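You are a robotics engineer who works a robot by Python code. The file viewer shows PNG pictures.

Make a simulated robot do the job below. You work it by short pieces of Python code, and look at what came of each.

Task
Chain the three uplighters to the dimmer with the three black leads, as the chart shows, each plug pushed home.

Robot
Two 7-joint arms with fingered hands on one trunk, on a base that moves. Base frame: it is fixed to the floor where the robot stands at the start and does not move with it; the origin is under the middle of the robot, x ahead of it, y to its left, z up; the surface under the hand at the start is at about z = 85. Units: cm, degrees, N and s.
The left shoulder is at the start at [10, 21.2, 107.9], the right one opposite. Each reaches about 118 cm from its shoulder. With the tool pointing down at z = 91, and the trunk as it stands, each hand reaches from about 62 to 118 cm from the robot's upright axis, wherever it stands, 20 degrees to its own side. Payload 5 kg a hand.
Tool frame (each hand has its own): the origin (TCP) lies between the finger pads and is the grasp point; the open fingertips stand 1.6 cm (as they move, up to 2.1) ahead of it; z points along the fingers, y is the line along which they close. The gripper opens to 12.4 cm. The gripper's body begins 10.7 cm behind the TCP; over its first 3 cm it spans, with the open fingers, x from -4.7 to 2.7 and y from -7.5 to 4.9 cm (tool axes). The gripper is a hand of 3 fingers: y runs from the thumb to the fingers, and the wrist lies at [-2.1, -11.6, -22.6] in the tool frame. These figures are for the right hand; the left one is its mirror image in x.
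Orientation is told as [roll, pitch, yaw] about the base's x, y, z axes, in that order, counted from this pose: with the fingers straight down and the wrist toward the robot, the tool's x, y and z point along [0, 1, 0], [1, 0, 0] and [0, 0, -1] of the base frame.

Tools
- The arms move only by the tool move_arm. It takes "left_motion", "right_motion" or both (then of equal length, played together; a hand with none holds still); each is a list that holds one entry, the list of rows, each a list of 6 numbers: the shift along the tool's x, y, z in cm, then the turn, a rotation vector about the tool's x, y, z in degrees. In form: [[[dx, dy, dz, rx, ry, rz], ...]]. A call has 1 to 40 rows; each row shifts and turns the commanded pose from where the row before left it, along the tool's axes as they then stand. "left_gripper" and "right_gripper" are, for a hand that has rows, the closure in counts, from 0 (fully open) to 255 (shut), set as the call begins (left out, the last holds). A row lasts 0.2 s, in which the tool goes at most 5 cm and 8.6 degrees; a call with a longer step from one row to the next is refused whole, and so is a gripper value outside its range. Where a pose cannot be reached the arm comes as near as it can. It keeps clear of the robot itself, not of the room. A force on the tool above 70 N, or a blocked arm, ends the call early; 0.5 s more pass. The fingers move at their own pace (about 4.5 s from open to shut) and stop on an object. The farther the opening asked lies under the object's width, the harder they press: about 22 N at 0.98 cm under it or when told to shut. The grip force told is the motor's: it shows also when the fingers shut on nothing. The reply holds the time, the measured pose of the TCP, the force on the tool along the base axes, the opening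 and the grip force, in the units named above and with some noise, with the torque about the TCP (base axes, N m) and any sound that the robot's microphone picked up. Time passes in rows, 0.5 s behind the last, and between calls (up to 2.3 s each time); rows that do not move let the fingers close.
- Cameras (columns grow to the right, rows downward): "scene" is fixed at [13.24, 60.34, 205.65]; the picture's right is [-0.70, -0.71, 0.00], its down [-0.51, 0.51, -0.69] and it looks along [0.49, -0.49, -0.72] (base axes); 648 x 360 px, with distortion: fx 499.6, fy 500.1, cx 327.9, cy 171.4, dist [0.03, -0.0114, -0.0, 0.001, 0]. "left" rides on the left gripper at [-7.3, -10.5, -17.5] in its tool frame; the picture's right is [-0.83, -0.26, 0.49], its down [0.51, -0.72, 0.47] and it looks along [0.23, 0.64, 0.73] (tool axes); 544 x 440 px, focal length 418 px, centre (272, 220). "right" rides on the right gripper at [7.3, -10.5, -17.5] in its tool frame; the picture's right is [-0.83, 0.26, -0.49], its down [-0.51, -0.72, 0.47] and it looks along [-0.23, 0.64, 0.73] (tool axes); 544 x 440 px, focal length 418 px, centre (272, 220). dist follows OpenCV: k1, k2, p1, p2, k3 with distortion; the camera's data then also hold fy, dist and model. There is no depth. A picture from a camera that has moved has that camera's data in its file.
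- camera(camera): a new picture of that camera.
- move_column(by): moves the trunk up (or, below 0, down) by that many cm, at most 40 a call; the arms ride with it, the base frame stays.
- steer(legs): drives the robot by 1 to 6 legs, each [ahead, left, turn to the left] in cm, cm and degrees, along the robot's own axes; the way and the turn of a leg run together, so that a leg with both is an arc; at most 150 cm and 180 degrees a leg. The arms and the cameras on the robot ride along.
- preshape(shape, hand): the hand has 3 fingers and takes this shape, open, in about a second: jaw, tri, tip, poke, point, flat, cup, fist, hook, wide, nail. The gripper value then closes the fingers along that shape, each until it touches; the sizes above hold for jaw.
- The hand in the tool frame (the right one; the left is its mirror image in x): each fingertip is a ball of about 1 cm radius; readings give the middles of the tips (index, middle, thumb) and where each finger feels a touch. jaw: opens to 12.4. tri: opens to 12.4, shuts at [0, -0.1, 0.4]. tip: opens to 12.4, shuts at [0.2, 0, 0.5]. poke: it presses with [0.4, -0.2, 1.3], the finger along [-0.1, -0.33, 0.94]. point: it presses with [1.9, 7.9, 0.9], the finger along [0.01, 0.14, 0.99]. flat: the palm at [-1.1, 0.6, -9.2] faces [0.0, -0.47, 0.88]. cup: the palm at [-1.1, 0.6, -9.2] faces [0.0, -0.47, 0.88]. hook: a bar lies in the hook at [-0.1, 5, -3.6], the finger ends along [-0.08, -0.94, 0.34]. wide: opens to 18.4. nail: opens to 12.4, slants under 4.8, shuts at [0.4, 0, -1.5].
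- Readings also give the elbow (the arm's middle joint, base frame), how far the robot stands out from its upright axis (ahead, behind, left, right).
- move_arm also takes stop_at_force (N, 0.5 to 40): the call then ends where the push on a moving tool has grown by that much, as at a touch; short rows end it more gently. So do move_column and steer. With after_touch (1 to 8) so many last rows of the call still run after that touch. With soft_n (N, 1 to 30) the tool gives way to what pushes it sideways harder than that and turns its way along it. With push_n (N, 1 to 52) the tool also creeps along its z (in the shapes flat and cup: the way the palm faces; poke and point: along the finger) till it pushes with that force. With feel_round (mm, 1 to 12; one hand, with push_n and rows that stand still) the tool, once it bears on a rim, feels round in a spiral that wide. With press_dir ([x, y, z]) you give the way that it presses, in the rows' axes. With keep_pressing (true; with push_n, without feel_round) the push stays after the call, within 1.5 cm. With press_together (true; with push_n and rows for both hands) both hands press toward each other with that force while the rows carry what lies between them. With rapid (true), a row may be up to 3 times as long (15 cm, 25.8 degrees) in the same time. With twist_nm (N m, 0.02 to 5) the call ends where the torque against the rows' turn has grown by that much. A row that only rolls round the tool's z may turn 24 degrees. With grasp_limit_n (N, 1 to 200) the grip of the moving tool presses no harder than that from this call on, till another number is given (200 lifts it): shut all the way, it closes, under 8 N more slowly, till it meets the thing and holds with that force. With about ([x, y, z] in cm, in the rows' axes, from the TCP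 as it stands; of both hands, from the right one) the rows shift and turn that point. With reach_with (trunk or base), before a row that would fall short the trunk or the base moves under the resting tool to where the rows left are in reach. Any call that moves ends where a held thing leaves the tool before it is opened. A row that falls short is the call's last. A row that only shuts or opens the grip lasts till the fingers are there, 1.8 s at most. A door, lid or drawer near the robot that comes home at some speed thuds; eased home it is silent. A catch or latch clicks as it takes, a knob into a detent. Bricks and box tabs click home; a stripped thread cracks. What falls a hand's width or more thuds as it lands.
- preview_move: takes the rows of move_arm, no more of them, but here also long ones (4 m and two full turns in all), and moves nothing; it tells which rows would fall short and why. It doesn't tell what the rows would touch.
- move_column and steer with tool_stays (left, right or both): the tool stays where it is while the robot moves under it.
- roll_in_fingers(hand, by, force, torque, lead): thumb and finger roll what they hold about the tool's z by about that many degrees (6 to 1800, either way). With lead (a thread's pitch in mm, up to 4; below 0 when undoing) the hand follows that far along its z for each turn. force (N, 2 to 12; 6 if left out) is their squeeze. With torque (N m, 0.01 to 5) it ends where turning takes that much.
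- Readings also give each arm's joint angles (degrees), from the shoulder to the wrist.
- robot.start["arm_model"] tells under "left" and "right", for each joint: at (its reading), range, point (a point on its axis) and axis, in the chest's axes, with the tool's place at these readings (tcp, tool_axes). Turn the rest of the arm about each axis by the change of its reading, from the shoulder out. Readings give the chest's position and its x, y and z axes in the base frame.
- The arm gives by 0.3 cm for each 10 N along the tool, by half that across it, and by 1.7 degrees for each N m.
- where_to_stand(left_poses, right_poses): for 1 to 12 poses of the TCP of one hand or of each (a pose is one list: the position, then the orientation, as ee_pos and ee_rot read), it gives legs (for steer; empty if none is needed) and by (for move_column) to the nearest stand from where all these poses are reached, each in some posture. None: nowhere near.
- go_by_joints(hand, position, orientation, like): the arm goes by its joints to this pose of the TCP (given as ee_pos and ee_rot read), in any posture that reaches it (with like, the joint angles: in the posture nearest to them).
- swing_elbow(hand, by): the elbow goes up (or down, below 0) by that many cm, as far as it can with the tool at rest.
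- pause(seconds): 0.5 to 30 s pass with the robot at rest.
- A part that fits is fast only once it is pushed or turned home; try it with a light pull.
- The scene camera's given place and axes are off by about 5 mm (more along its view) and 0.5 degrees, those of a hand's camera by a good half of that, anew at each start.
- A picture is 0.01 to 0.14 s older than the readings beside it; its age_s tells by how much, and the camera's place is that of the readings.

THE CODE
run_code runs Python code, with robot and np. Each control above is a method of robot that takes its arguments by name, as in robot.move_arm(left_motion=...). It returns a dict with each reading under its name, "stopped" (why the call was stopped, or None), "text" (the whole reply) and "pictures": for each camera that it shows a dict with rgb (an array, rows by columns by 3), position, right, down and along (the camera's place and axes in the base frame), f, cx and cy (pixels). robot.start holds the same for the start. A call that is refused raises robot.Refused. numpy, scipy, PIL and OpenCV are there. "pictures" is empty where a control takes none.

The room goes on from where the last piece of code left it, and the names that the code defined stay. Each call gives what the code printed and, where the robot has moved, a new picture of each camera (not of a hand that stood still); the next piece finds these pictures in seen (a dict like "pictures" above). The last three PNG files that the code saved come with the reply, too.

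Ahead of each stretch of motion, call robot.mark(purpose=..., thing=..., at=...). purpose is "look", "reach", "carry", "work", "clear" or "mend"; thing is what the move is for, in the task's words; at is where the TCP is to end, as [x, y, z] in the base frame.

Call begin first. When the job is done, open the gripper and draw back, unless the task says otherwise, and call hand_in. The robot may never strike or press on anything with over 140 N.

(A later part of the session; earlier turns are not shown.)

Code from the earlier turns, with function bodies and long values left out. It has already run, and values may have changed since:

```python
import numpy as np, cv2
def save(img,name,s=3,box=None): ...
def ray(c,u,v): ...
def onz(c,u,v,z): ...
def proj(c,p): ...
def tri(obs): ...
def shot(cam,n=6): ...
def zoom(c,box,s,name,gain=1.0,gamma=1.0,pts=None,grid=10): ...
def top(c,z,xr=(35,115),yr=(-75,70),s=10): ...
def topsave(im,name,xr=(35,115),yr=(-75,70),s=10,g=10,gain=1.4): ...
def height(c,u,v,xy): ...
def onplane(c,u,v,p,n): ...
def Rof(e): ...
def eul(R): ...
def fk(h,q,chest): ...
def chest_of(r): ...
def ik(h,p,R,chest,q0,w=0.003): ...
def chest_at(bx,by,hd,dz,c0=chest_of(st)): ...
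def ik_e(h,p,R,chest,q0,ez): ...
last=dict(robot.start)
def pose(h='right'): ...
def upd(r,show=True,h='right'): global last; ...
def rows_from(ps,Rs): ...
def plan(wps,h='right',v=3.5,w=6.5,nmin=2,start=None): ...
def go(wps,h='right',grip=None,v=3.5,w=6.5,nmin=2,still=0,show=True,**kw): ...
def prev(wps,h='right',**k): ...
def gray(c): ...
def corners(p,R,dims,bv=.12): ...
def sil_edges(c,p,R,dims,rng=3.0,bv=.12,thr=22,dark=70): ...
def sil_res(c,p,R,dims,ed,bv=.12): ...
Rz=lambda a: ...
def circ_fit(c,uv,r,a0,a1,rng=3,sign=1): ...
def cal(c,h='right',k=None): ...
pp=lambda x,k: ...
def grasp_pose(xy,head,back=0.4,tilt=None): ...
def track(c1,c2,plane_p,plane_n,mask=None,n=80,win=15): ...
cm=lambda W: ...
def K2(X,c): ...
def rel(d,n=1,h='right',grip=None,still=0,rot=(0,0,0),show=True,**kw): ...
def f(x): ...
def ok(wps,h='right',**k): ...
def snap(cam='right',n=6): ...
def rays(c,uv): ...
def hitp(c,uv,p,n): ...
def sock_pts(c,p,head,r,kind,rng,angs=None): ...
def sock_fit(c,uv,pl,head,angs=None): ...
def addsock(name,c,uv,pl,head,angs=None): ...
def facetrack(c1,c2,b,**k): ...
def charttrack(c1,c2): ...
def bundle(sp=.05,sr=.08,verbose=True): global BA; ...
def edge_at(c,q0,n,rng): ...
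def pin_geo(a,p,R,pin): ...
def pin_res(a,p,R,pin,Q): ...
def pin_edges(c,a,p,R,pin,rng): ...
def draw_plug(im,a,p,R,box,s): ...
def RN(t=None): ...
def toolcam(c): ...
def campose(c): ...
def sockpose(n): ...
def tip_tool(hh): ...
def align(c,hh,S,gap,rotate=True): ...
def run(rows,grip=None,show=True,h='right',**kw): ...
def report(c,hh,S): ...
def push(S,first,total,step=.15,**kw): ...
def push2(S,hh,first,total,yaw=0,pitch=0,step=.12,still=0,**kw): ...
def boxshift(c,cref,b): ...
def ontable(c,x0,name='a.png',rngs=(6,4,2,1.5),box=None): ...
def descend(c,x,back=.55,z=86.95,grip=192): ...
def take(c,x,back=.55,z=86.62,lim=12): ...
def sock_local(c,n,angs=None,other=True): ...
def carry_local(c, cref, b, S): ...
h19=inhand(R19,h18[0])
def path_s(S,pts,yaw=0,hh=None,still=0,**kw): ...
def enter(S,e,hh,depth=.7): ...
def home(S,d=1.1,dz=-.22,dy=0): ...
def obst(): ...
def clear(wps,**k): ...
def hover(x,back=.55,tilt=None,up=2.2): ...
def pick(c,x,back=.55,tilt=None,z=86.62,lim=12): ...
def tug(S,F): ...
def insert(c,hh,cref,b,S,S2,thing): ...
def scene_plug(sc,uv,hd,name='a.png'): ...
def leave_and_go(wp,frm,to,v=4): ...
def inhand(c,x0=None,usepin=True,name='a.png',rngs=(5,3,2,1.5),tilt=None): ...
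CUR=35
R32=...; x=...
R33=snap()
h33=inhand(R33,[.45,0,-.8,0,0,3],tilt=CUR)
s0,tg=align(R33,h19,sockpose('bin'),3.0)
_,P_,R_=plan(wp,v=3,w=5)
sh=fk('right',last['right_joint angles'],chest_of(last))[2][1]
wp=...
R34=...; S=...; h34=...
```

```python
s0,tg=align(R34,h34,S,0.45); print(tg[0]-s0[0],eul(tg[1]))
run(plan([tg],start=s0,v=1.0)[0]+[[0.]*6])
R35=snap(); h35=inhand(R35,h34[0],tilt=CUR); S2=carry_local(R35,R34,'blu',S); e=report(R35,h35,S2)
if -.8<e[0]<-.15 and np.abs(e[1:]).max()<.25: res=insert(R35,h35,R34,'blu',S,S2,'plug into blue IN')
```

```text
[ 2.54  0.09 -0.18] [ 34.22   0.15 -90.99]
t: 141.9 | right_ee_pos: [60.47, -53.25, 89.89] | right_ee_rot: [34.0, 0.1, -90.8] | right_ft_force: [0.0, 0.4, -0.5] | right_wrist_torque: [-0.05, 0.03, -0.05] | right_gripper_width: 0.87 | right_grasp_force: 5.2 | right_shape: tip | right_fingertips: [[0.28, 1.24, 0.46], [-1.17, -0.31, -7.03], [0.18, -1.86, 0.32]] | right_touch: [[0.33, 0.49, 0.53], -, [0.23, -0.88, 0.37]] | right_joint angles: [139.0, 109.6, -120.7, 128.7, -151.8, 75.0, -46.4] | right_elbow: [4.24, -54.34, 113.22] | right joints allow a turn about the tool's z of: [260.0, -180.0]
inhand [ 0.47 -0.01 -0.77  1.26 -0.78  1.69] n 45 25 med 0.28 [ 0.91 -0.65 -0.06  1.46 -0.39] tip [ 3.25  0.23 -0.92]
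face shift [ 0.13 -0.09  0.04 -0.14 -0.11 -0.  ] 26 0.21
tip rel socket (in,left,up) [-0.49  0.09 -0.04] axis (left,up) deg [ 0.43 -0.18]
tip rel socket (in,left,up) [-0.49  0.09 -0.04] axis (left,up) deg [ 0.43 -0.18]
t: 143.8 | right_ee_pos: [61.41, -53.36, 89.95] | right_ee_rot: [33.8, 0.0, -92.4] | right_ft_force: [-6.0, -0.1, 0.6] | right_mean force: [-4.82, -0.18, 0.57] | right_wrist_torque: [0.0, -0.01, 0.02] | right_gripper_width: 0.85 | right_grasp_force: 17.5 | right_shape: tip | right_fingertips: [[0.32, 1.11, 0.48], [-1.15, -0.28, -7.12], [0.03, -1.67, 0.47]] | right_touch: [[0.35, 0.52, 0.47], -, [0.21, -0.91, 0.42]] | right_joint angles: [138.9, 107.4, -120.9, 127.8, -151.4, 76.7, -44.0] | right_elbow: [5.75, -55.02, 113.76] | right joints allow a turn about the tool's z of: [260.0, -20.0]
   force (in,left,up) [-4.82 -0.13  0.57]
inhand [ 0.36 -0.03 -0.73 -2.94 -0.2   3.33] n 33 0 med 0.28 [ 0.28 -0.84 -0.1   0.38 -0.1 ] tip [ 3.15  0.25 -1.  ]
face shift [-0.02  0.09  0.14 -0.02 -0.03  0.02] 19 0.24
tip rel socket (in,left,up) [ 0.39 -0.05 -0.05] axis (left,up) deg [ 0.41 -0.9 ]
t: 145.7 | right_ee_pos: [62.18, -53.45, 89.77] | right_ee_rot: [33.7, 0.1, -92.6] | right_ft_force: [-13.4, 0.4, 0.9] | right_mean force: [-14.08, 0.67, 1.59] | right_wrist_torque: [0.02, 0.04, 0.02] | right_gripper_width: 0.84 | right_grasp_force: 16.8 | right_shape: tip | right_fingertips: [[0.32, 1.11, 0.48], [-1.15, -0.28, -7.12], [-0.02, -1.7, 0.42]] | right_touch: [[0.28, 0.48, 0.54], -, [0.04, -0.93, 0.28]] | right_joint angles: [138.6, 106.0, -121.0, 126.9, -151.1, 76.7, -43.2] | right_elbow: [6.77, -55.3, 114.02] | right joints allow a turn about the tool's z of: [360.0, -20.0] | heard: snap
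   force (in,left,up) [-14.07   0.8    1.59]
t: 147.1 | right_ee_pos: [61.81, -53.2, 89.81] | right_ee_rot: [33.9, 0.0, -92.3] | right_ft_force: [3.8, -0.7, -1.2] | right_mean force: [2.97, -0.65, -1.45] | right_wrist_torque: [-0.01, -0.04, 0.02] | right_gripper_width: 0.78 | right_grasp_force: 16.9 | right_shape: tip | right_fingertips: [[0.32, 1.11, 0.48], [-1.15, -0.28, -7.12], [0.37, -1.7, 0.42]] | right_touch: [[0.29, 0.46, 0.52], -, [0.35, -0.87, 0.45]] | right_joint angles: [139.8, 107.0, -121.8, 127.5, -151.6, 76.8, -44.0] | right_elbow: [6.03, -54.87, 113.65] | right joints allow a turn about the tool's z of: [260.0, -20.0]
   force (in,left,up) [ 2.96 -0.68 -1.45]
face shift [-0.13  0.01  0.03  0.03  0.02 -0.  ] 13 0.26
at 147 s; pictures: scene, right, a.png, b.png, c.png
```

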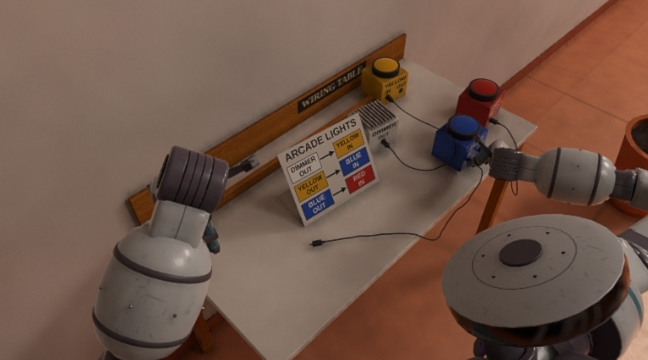

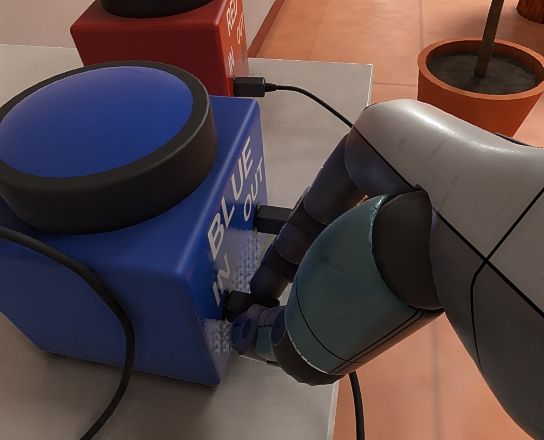

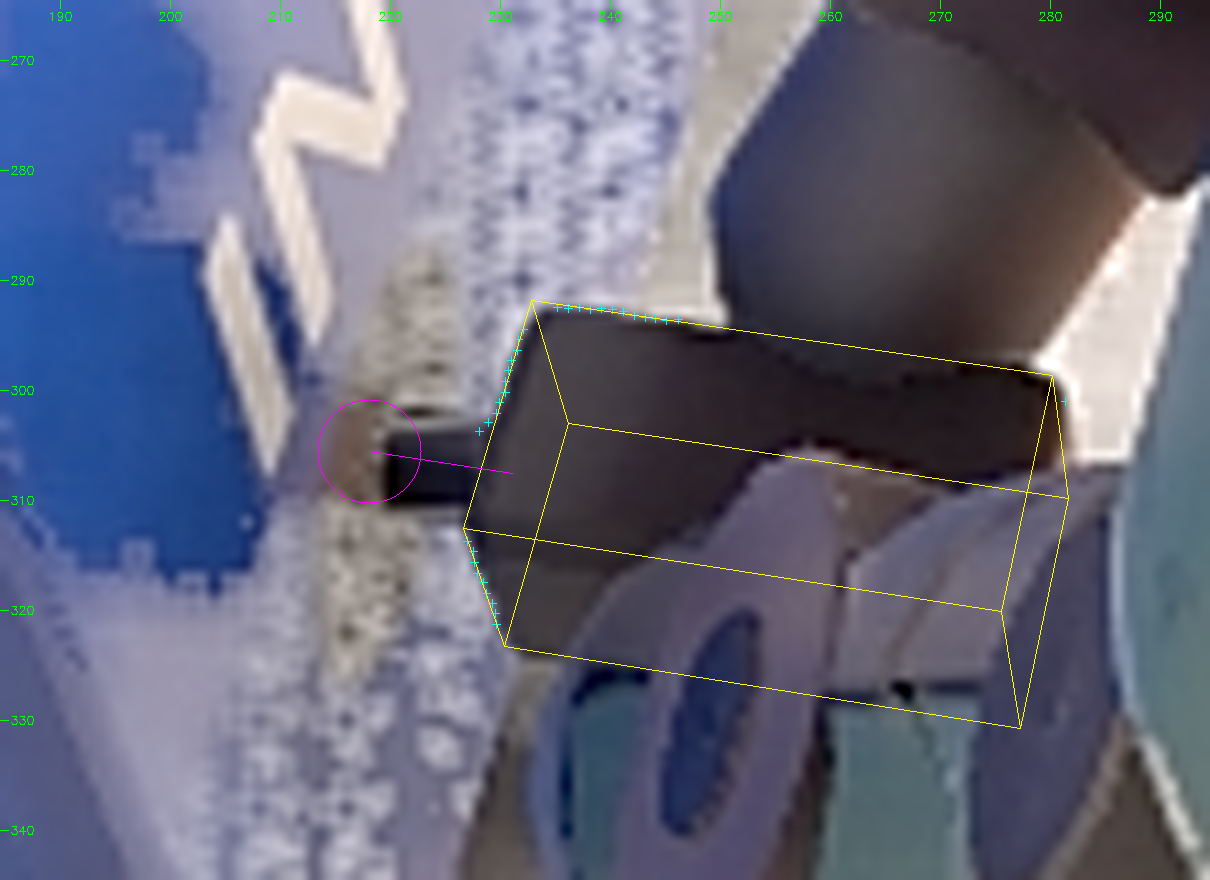

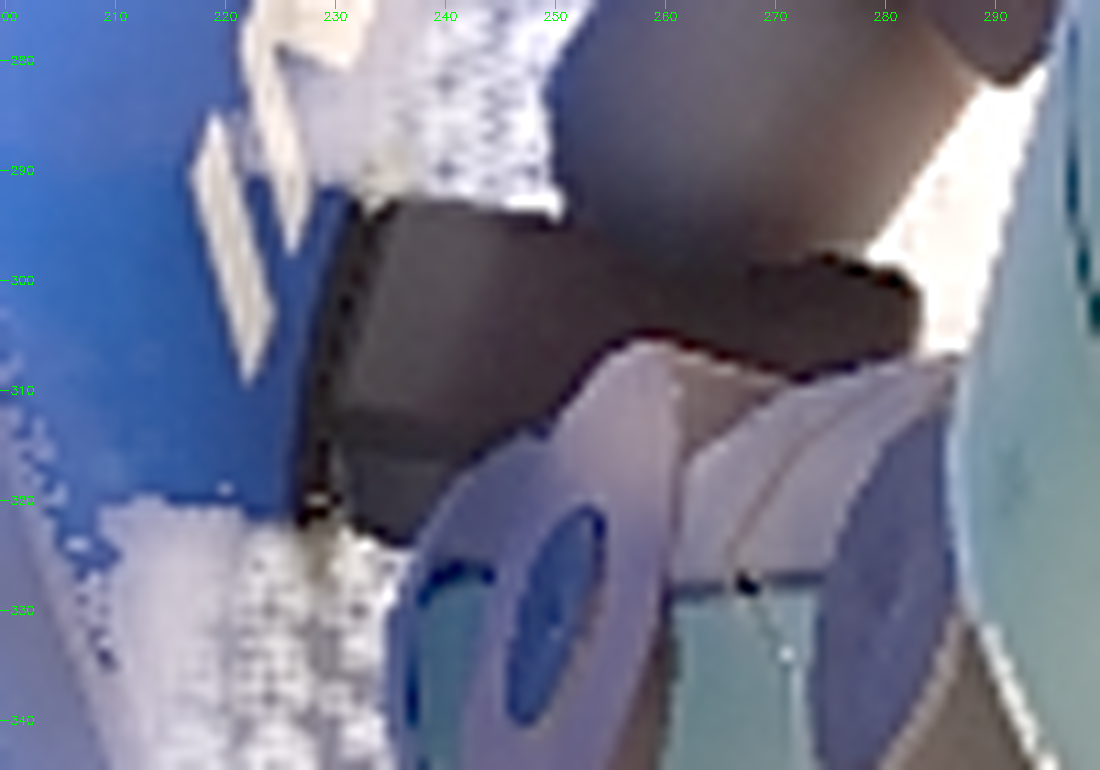

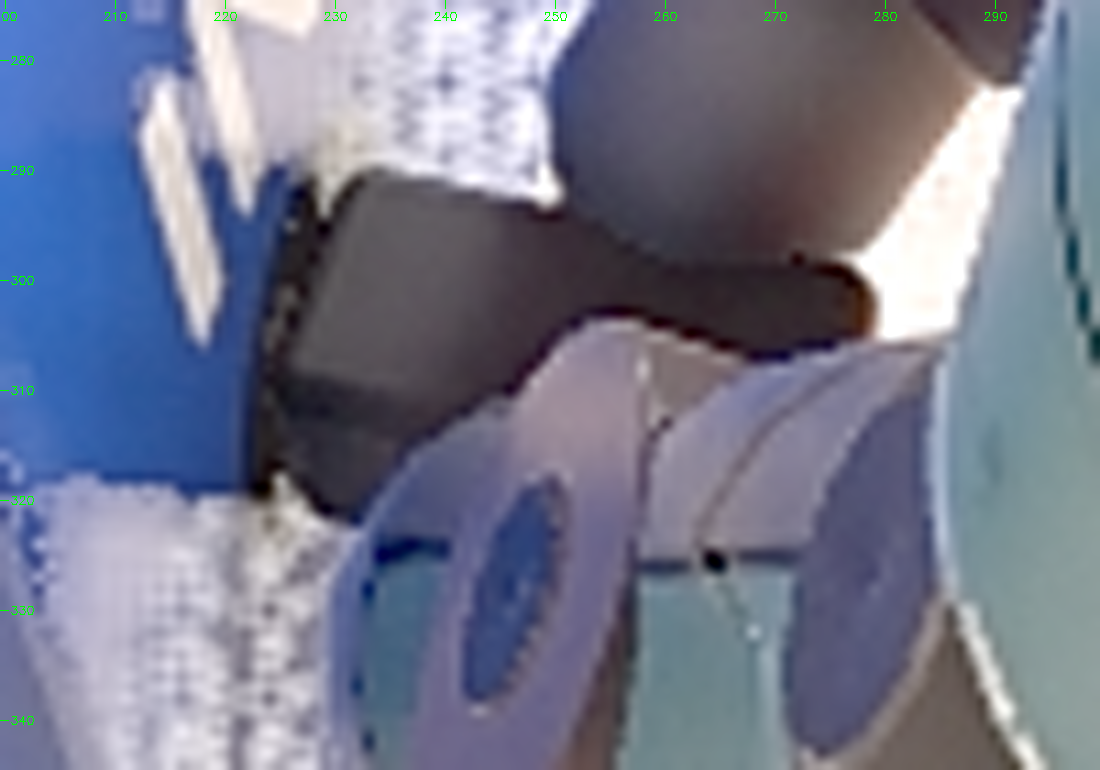

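```python
S9=snap('scene',10); sc=cal(S9,'scene'); xA2=scene_plug(sc,(317,243),65,name='b.png')
p,R=pose(); CUR=30
wp=[(p+[-2,0,4],None),([59.5,-48,98],[34,0,-78]),([67,-27,99],[32,0,-50]),([72,-3,95],[30,0,-30]),hover(xA2,tilt=CUR)]
g,e=grasp_pose(xA2[:2],xA2[2],.55,CUR)
clear(wp); cl=clear([(np.r_[g,86.6],e)],start=(wp[-1][0],Rof(e)))
if cl>2 and ok(wp,v=4):
    leave_and_go(wp,'plug in blue IN','other plug of the third black lead')
    R36=snap(); x=ontable(R36,xA2,rngs=(9,5,3,1.5))
```

```text
scene plug [76.23  3.15 59.06]
clearance {'blu': (0.7, 0, 5), 'blutop': (3.1, 0, 1), 'chart': (5.8, 21, 0)}
clearance {'chart': (4.2, 3, 0)}
19 every row is in reach
3.11 [0.4, -0.3, -0.4] None
t: 154.0 | right_ee_pos: [74.79, 2.81, 89.31] | right_ee_rot: [29.9, -0.4, -30.8] | right_ft_force: [0.3, -0.4, -1.3] | right_wrist_torque: [0.0, 0.04, 0.01] | right_gripper_width: 3.11 | right_grasp_force: 0.0 | right_shape: tip | right_fingertips: [[0.12, 2.61, 0.49], [-1.2, -0.48, -5.66], [0.21, -2.72, 0.46]] | right_joint angles: [127.4, 51.2, -114.8, 132.3, -149.4, 70.6, -41.0] | right_elbow: [48.42, -43.49, 121.51] | right joints allow a turn about the tool's z of: [270.0, -130.0]
on table [76.16  3.14 59.44] 63 0.18
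at 154 s; pictures: scene, right, b.png, a.png
```

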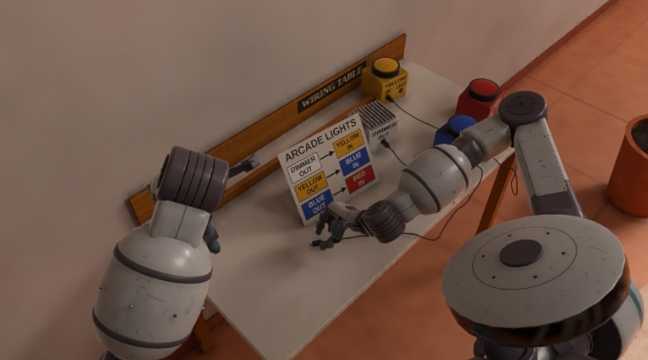

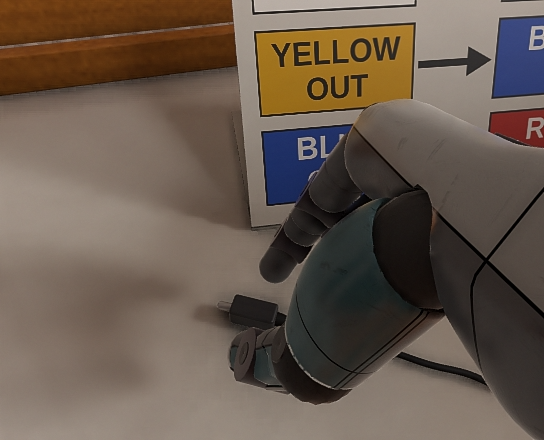

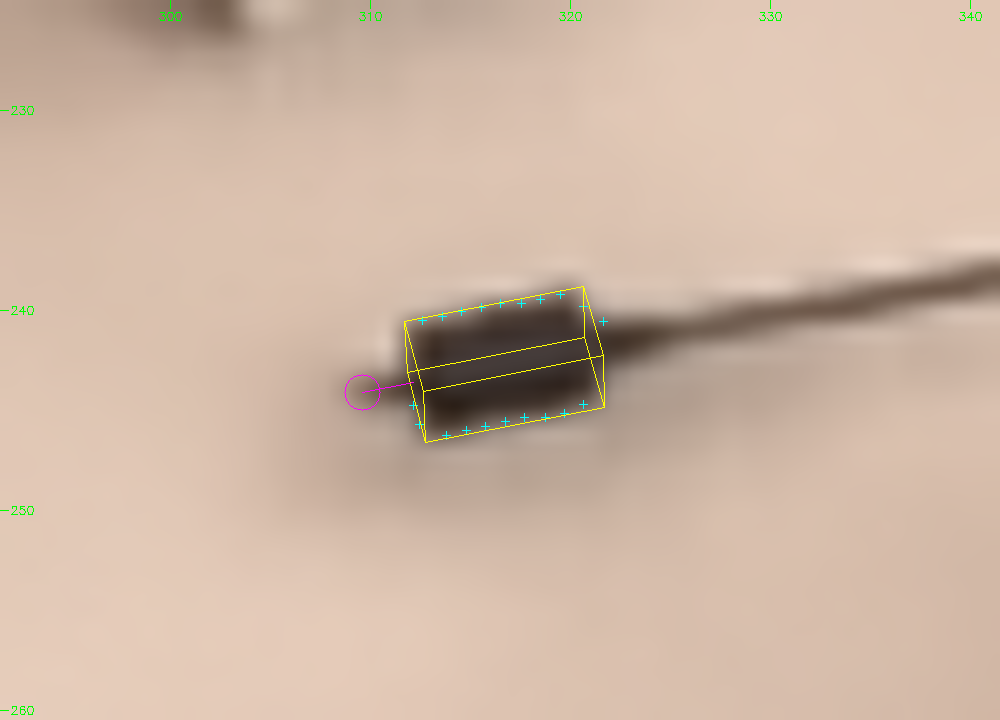

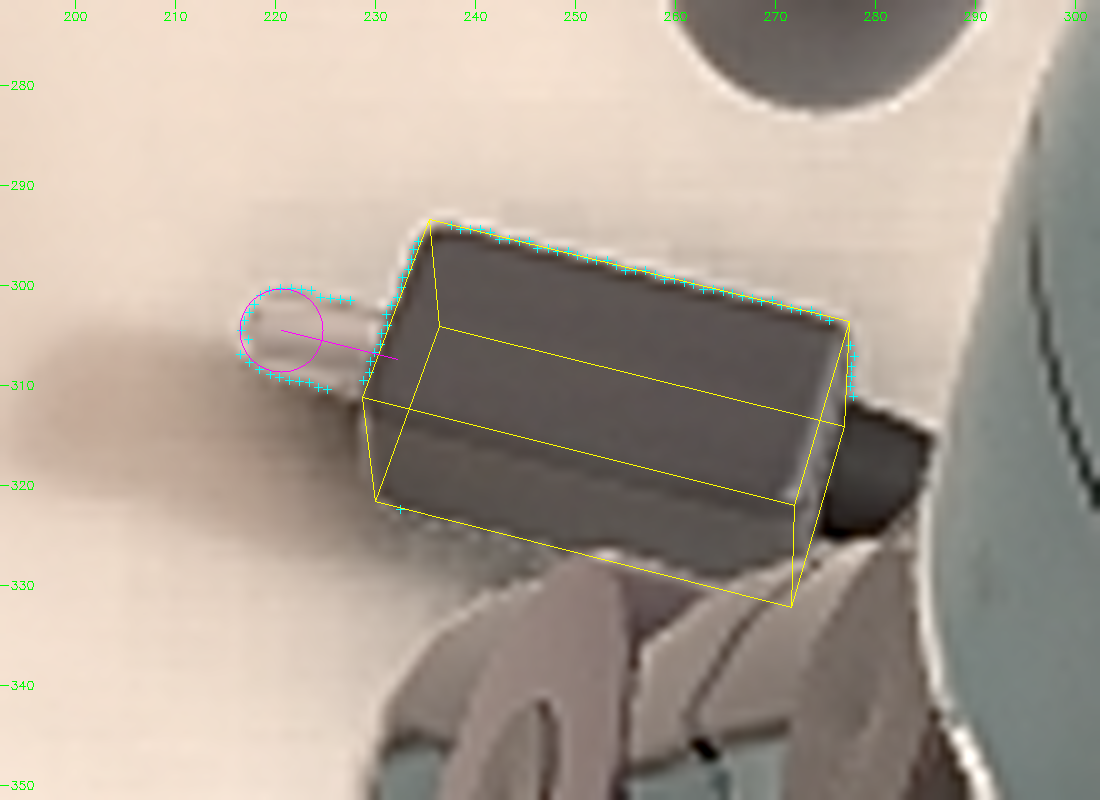

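```python
pick(R36,x,tilt=CUR)
robot.mark(purpose='carry',thing='other plug of the third black lead to yellow OUT',at=[97,-65.3,90])
rel([-.3,-.5,2.8],4)
R37=snap(); h37=inhand(R37,[.45,0,-.8,0,0,3],tilt=CUR)
s0,tg=align(R37,h37,sockpose('yout'),3.0); print(tg[0],eul(tg[1]))
wp=[([75,-4,97],[30,0,-42]),([79,-28,102],[30,0,-80]),([86,-44,103],[30,0,-103]),([92,-58,100],[30,0,-108])]
if last['right_grasp_force']>3 and abs(h37[0][5])<10 and clear(wp)>2.5 and ok(wp,v=3,w=5):
    go(wp,v=3,w=5)
    S10=snap('scene',10); zoom(S10,(370,85,530,220),8,'b.png',1.7,.8);
```

```text
t: 155.1 | right_ee_pos: [76.05, 2.54, 86.74] | right_ee_rot: [30.1, -0.1, -30.8] | right_ft_force: [-0.1, -0.1, 1.3] | right_wrist_torque: [0.08, 0.06, 0.0] | right_gripper_width: 3.12 | right_grasp_force: 0.0 | right_shape: tip | right_fingertips: [[0.12, 2.61, 0.49], [-1.2, -0.48, -5.66], [0.21, -2.72, 0.46]] | right_touch: [-, -, [-0.7, -2.9, 1.49]] | right_joint angles: [124.7, 50.8, -115.1, 129.5, -151.6, 68.3, -40.9] | right_elbow: [48.86, -43.49, 119.8] | right joints allow a turn about the tool's z of: [270.0, -20.0]
t: 156.5 | right_ee_pos: [76.16, 2.58, 86.65] | right_ee_rot: [30.3, 0.3, -30.7] | right_ft_force: [-1.4, 1.8, 4.4] | right_mean force: [-1.96, 0.81, 5.4] | right_wrist_torque: [0.09, 0.11, 0.0] | right_gripper_width: 0.71 | right_grasp_force: 11.9 | right_shape: tip | right_fingertips: [[0.31, 1.1, 0.49], [-1.3, -0.46, -5.94], [0.2, -1.81, 0.4]] | right_touch: [[0.25, 0.45, 0.5], -, [-0.17, -1.41, 0.83]] | right_joint angles: [124.6, 50.9, -115.0, 129.6, -151.6, 68.1, -40.9] | right_elbow: [48.86, -43.49, 119.8] | right joints allow a turn about the tool's z of: [270.0, -20.0]
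t: 157.7 | right_ee_pos: [75.74, 1.94, 89.16] | right_ee_rot: [30.1, -0.1, -30.8] | right_ft_force: [-0.1, 0.7, 0.7] | right_wrist_torque: [0.0, 0.02, 0.03] | right_gripper_width: 0.55 | right_grasp_force: 5.3 | right_shape: tip | right_fingertips: [[0.26, 1.19, 0.56], [-1.22, -0.36, -6.95], [-0.07, -1.75, 0.39]] | right_touch: [[0.24, 0.5, 0.59], -, [0.08, -0.85, 0.41]] | right_joint angles: [127.7, 52.0, -115.0, 131.1, -148.7, 68.7, -42.1] | right_elbow: [48.28, -43.96, 121.35] | right joints allow a turn about the tool's z of: [270.0, -130.0]
inhand [ 0.3   0.06 -0.7  -0.54  1.14  4.98] n 42 25 med 0.4 [-0.84 -1.1   0.05 -0.6   0.57] tip [ 2.99  0.41 -1.11]
[ 97.16 -65.42  89.96] [  31.21   -0.67 -103.74]
clearance {'dim': (4.5, 18, 5), 'dimtop': (3.7, 18, 5), 'chart': (5.2, 0, 0)}
25 every row is in reach
t: 163.2 | right_ee_pos: [92.12, -57.93, 99.93] | right_ee_rot: [29.6, 0.3, -107.8] | right_ft_force: [-0.1, 0.5, 0.2] | right_wrist_torque: [-0.01, -0.01, 0.01] | right_gripper_width: 0.61 | right_grasp_force: 5.5 | right_shape: tip | right_fingertips: [[0.35, 1.16, 0.6], [-1.32, -0.31, -7.04], [0.23, -1.79, 0.34]] | right_touch: [[0.32, 0.38, 0.49], -, [0.21, -0.99, 0.35]] | right_joint angles: [135.1, 63.7, -112.1, 78.9, -128.1, 83.2, -42.5] | right_elbow: [39.82, -49.69, 123.66] | right joints allow a turn about the tool's z of: [230.0, -100.0]
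at 163 s; pictures: scene, right, a.png, b.png
```

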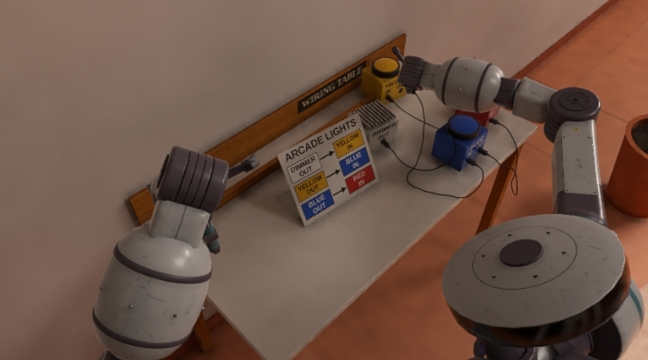

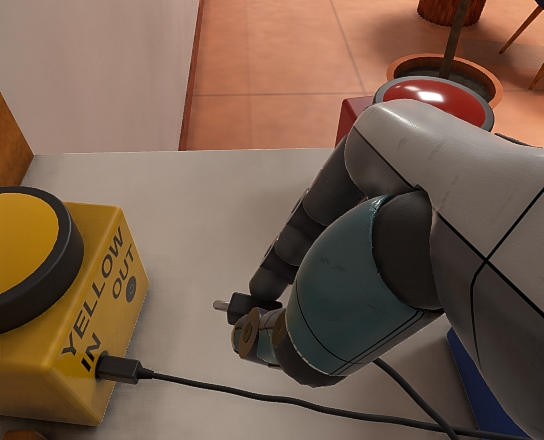

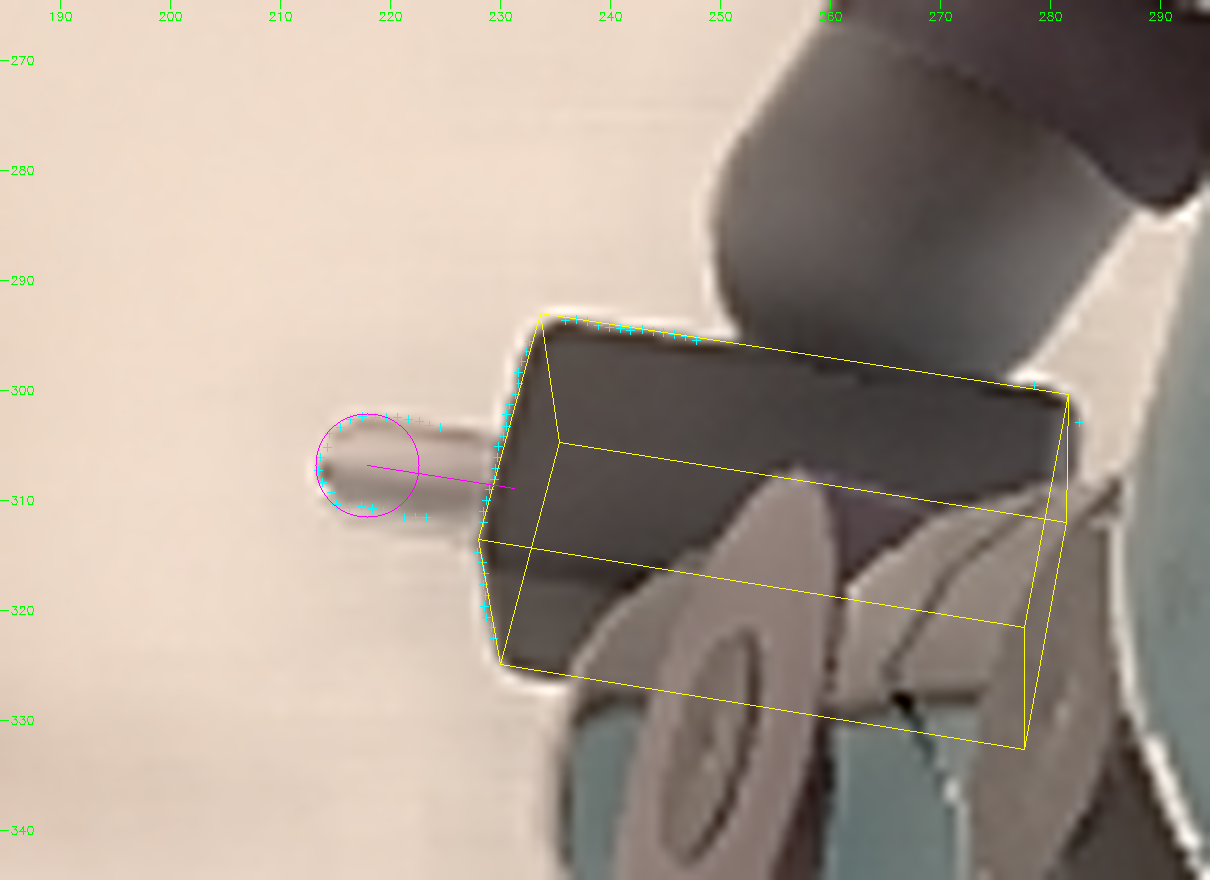

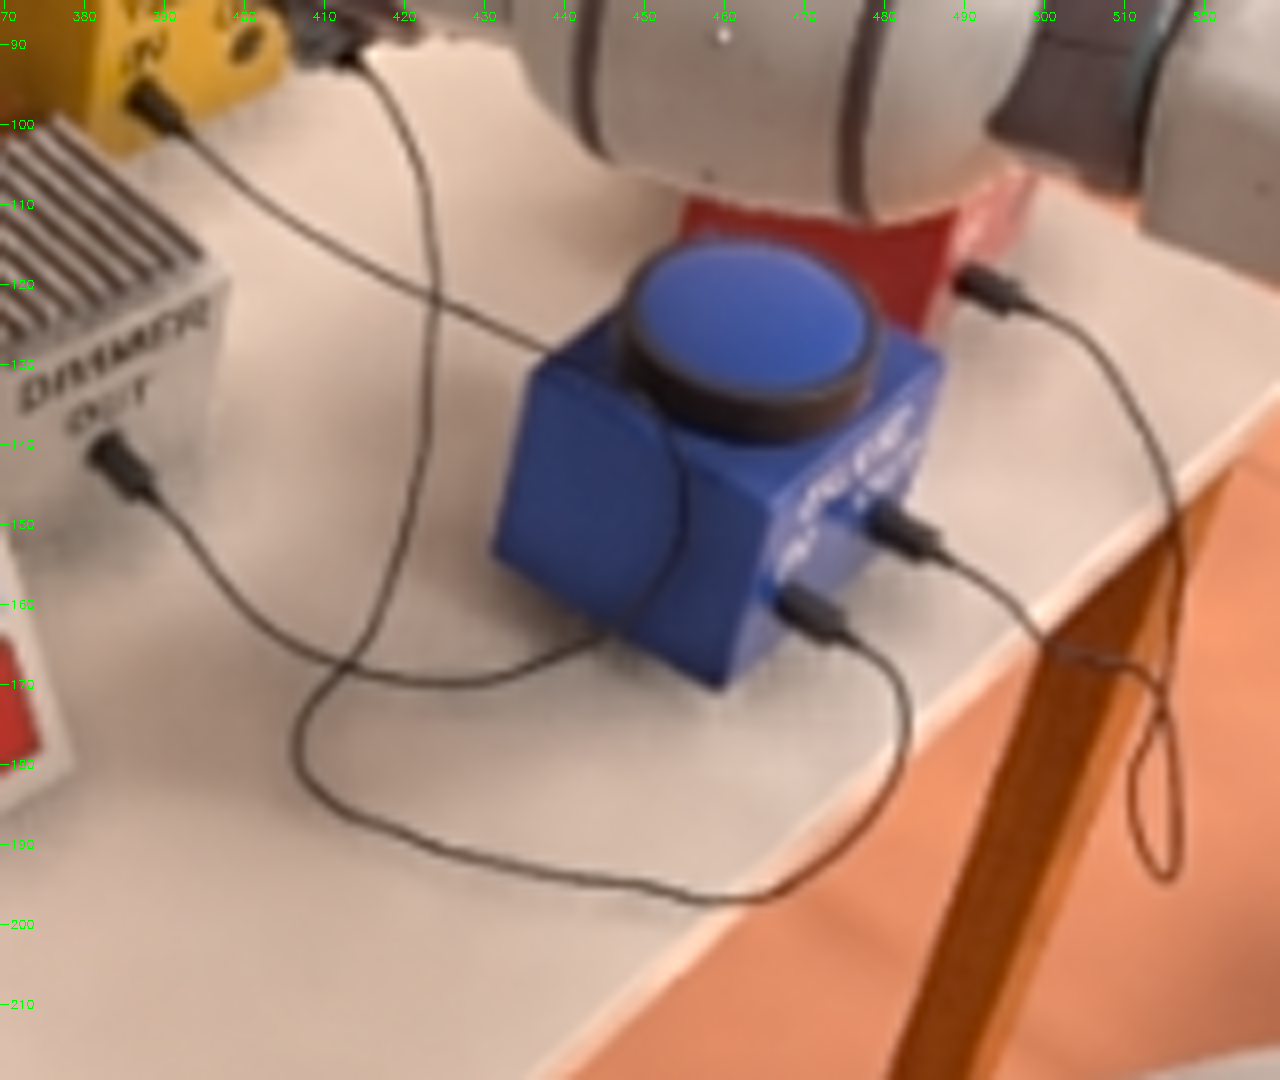

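```python
R38=snap(); h38=inhand(R38,h37[0],tilt=CUR,name=None)
s0,tg=align(R38,h38,sockpose('yout'),3.0); wp=[([94.5,-64.5,95],[30,0,-104]),tg]
if clear(wp)>2.5 and ok(wp,v=2.2):
    go(wp,v=2.2,still=1)
    R39=snap(); h39=inhand(R39,h38[0],tilt=CUR); S=sock_local(R39,'yout',other=False); report(R39,h39,S)
    zoom(R39,(100,200,300,440),5,'b.png',1.6,.8,pts=[proj(cal(R39),S[0])]);
```

```text
inhand [ 0.22  0.05 -0.76  3.39 -0.26  1.78] n 41 25 med 0.1 [-0.05 -1.36 -0.06 -0.04 -0.13] tip [ 3.07  0.31 -1.02]
clearance {'dim': (7.0, 6, 11), 'dimtop': (6.3, 6, 11), 'yel': (4.5, 6, 5), 'yeltop': (6.2, 6, 5), 'blutop': (7.7, 6, 11), 'red': (6.9, 5, 4), 'redtop': (7.4, 4, 4)}
9 every row is in reach
t: 165.6 | right_ee_pos: [97.2, -65.48, 89.84] | right_ee_rot: [30.0, -0.3, -100.6] | right_ft_force: [-0.2, 0.2, 0.0] | right_wrist_torque: [-0.02, -0.05, -0.05] | right_gripper_width: 0.5 | right_grasp_force: 4.9 | right_shape: tip | right_fingertips: [[0.35, 1.16, 0.6], [-1.32, -0.31, -7.04], [0.23, -1.79, 0.34]] | right_touch: [[0.32, 0.39, 0.56], -, [0.2, -1.04, 0.48]] | right_joint angles: [125.1, 58.7, -113.7, 60.0, -126.5, 62.1, -50.7] | right_elbow: [43.74, -47.37, 119.69] | right joints allow a turn about the tool's z of: [50.0, -140.0]
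inhand [ 0.23  0.06 -0.78  3.23  0.76  0.05] n 40 25 med 0.17 [-0.4  -2.26 -0.03 -0.33  0.38] tip [ 3.09  0.25 -1.08]
{'edge': (array([103.13, -66.25,  88.73]), np.float64(1.107), array([160.25, 295.93]), np.float64(0.008)), 'ring': (array([103.12, -66.29,  88.65]), np.float64(0.359), array([160.85, 296.06]), np.float64(0.009))}
{'edge': (array([103.13, -66.25,  88.73]), np.float64(1.106), array([160.26, 295.91]), np.float64(0.009)), 'ring': (array([103.12, -66.29,  88.65]), np.float64(0.359), array([160.86, 296.05]), np.float64(0.01))}
socket model [103.14 -66.2   88.91] -8.756416886341157 local [103.07 -66.15  88.9   -8.54] 0.26
tip rel socket (in,left,up) [-2.97 -0.26  0.02] axis (left,up) deg [-2.13 -0.74]
at 166 s; pictures: scene, right, a.png, b.png
```

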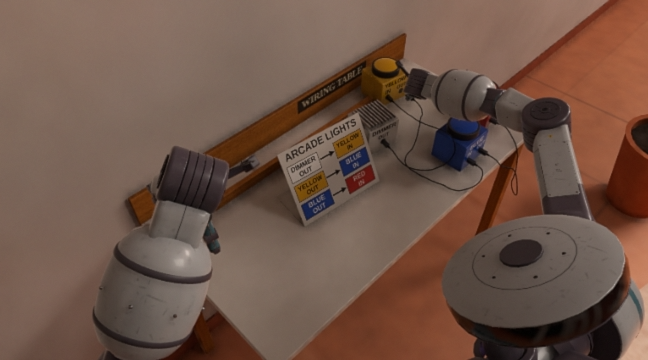

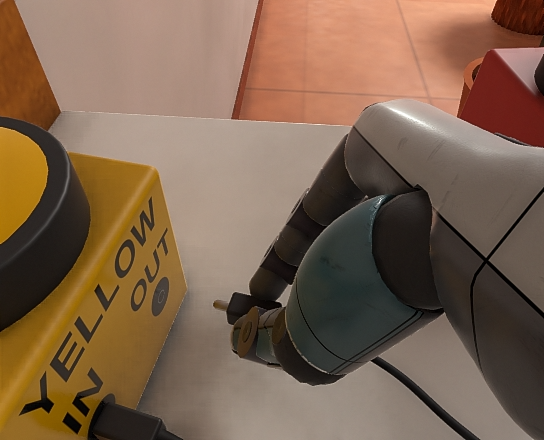

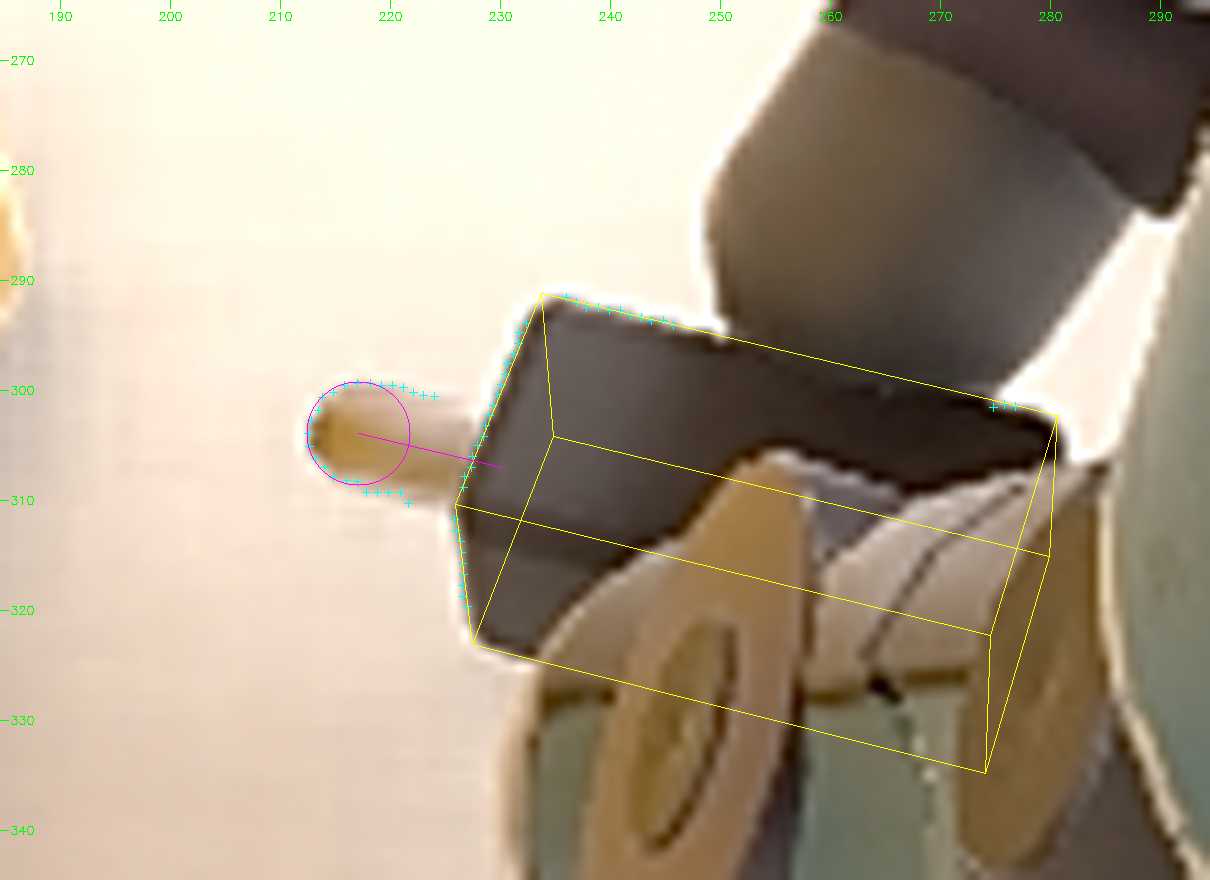

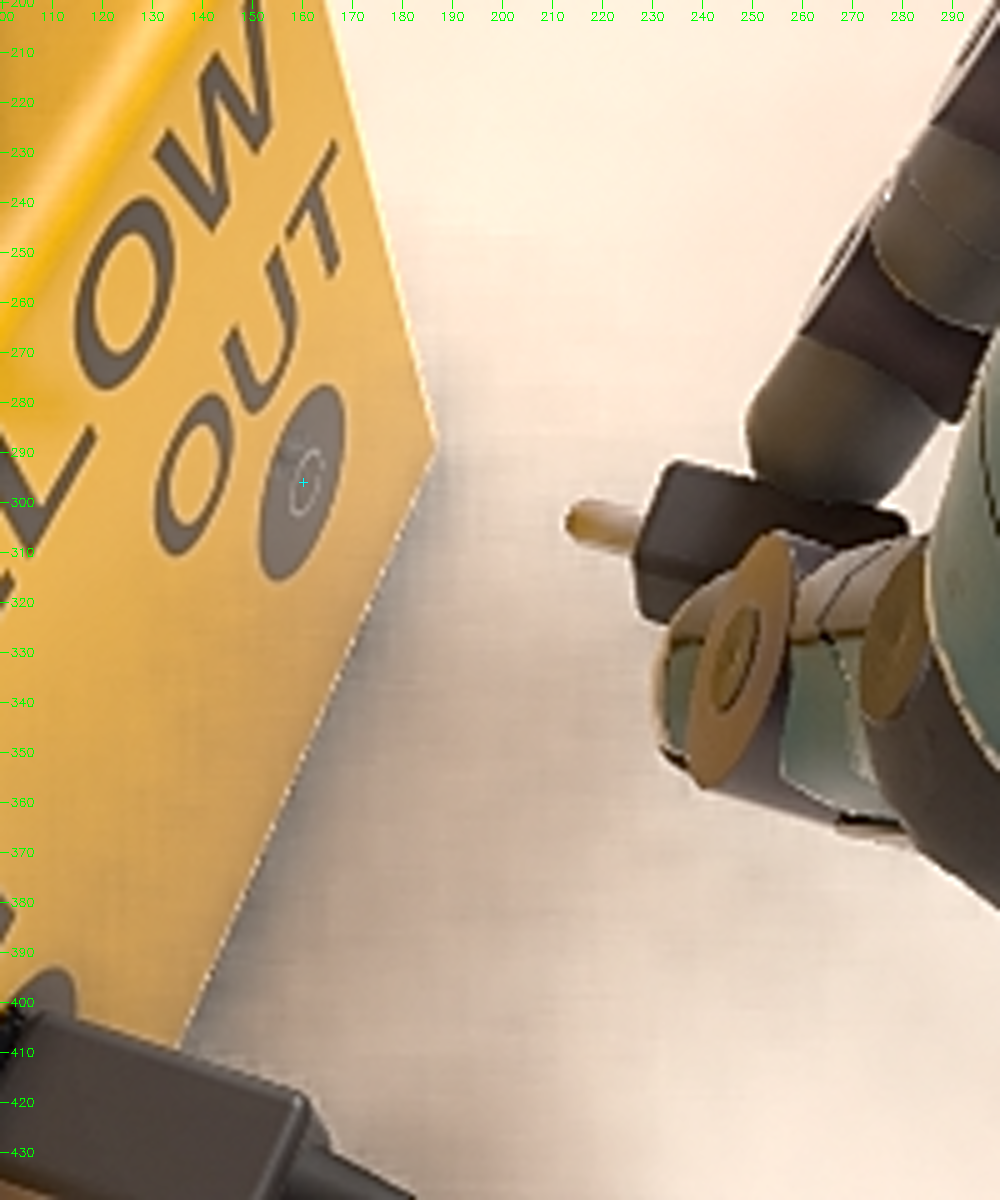

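```python
s0,tg=align(R39,h39,S,0.45,rotate=False); print(tg[0]-s0[0],eul(tg[1]))
run(plan([tg],start=s0,v=1.0)[0]+[[0.]*6])
R40=snap(); h40=inhand(R40,h39[0],tilt=CUR); S2=carry_local(R40,R39,'yel',S); e=report(R40,h40,S2)
if -.8<e[0]<-.15 and np.abs(e[1:]).max()<.25: res=insert(R40,h40,R39,'yel',S,(S2[0]-.04*S2[1][:,1],S2[1]),'plug into yellow OUT')
```

```text
[ 2.53 -0.12 -0.02] [  30.02   -0.35 -100.72]
t: 166.9 | right_ee_pos: [99.53, -65.78, 89.93] | right_ee_rot: [29.8, -0.3, -100.7] | right_ft_force: [-0.5, 0.4, 0.1] | right_wrist_torque: [-0.03, 0.0, 0.01] | right_gripper_width: 0.52 | right_grasp_force: 5.4 | right_shape: tip | right_fingertips: [[0.35, 1.16, 0.6], [-1.35, -0.29, -7.01], [0.23, -1.79, 0.34]] | right_touch: [[0.28, 0.36, 0.6], -, [0.21, -1.03, 0.45]] | right_joint angles: [123.4, 54.8, -112.7, 53.1, -124.3, 60.4, -53.5] | right_elbow: [46.44, -45.47, 119.25] | right joints allow a turn about the tool's z of: [40.0, -130.0]
inhand [ 0.23  0.06 -0.77  3.53  0.87  0.03] n 39 24 med 0.21 [-0.32 -2.27 -0.13 -0.24  0.44] tip [ 3.09  0.25 -1.08]
face shift [ 0.09 -0.07 -0.06  0.12 -0.03  0.04] 31 0.46
tip rel socket (in,left,up) [-0.45 -0.11 -0.08] axis (left,up) deg [-2.11 -0.99]
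tip rel socket (in,left,up) [-0.45 -0.07 -0.08] axis (left,up) deg [-2.11 -0.99]
t: 168.7 | right_ee_pos: [100.64, -65.75, 90.07] | right_ee_rot: [29.8, -0.1, -102.5] | right_ft_force: [-5.4, 0.4, 0.6] | right_mean force: [-4.82, -0.05, 0.46] | right_wrist_torque: [0.01, 0.07, 0.03] | right_gripper_width: 0.7 | right_grasp_force: 16.5 | right_shape: tip | right_fingertips: [[0.32, 1.07, 0.54], [-1.32, -0.27, -7.12], [0.09, -1.84, 0.33]] | right_touch: [[0.2, 0.42, 0.51], -, [0.09, -0.92, 0.31]] | right_joint angles: [122.6, 52.4, -112.2, 49.2, -123.1, 61.0, -54.0] | right_elbow: [47.85, -44.07, 118.9] | right joints allow a turn about the tool's z of: [30.0, -130.0]
   force (in,left,up) [-4.76 -0.76  0.46]
inhand [ 0.15 -0.03 -0.72  0.09  0.86  5.85] n 29 0 med 0.32 [ 0.99 -0.07  0.41  0.72  0.43] tip [ 2.9   0.46 -1.03]
face shift [ 0.07 -0.06 -0.18  0.07  0.05  0.04] 8 0.29
tip rel socket (in,left,up) [0.34 0.14 0.36] axis (left,up) deg [ 2.11 -1.07]
t: 170.9 | right_ee_pos: [101.43, -65.88, 90.17] | right_ee_rot: [29.9, -0.2, -102.6] | right_ft_force: [-11.1, 1.2, 5.1] | right_mean force: [-12.29, 0.68, 4.98] | right_wrist_torque: [0.02, -0.03, -0.04] | right_gripper_width: 0.52 | right_grasp_force: 16.6 | right_shape: tip | right_fingertips: [[0.24, 1.18, 0.58], [-1.32, -0.27, -7.12], [-0.29, -1.58, 0.29]] | right_touch: [[0.22, 0.46, 0.63], -, [-0.08, -0.75, 0.44]] | right_joint angles: [121.8, 50.7, -111.7, 46.0, -122.3, 60.3, -55.3] | right_elbow: [48.99, -43.43, 118.53] | right joints allow a turn about the tool's z of: [20.0, -120.0]
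   force (in,left,up) [-12.25  -1.15   4.98]
NO SNAP
at 171 s; pictures: scene, right, a.png, b.png
```

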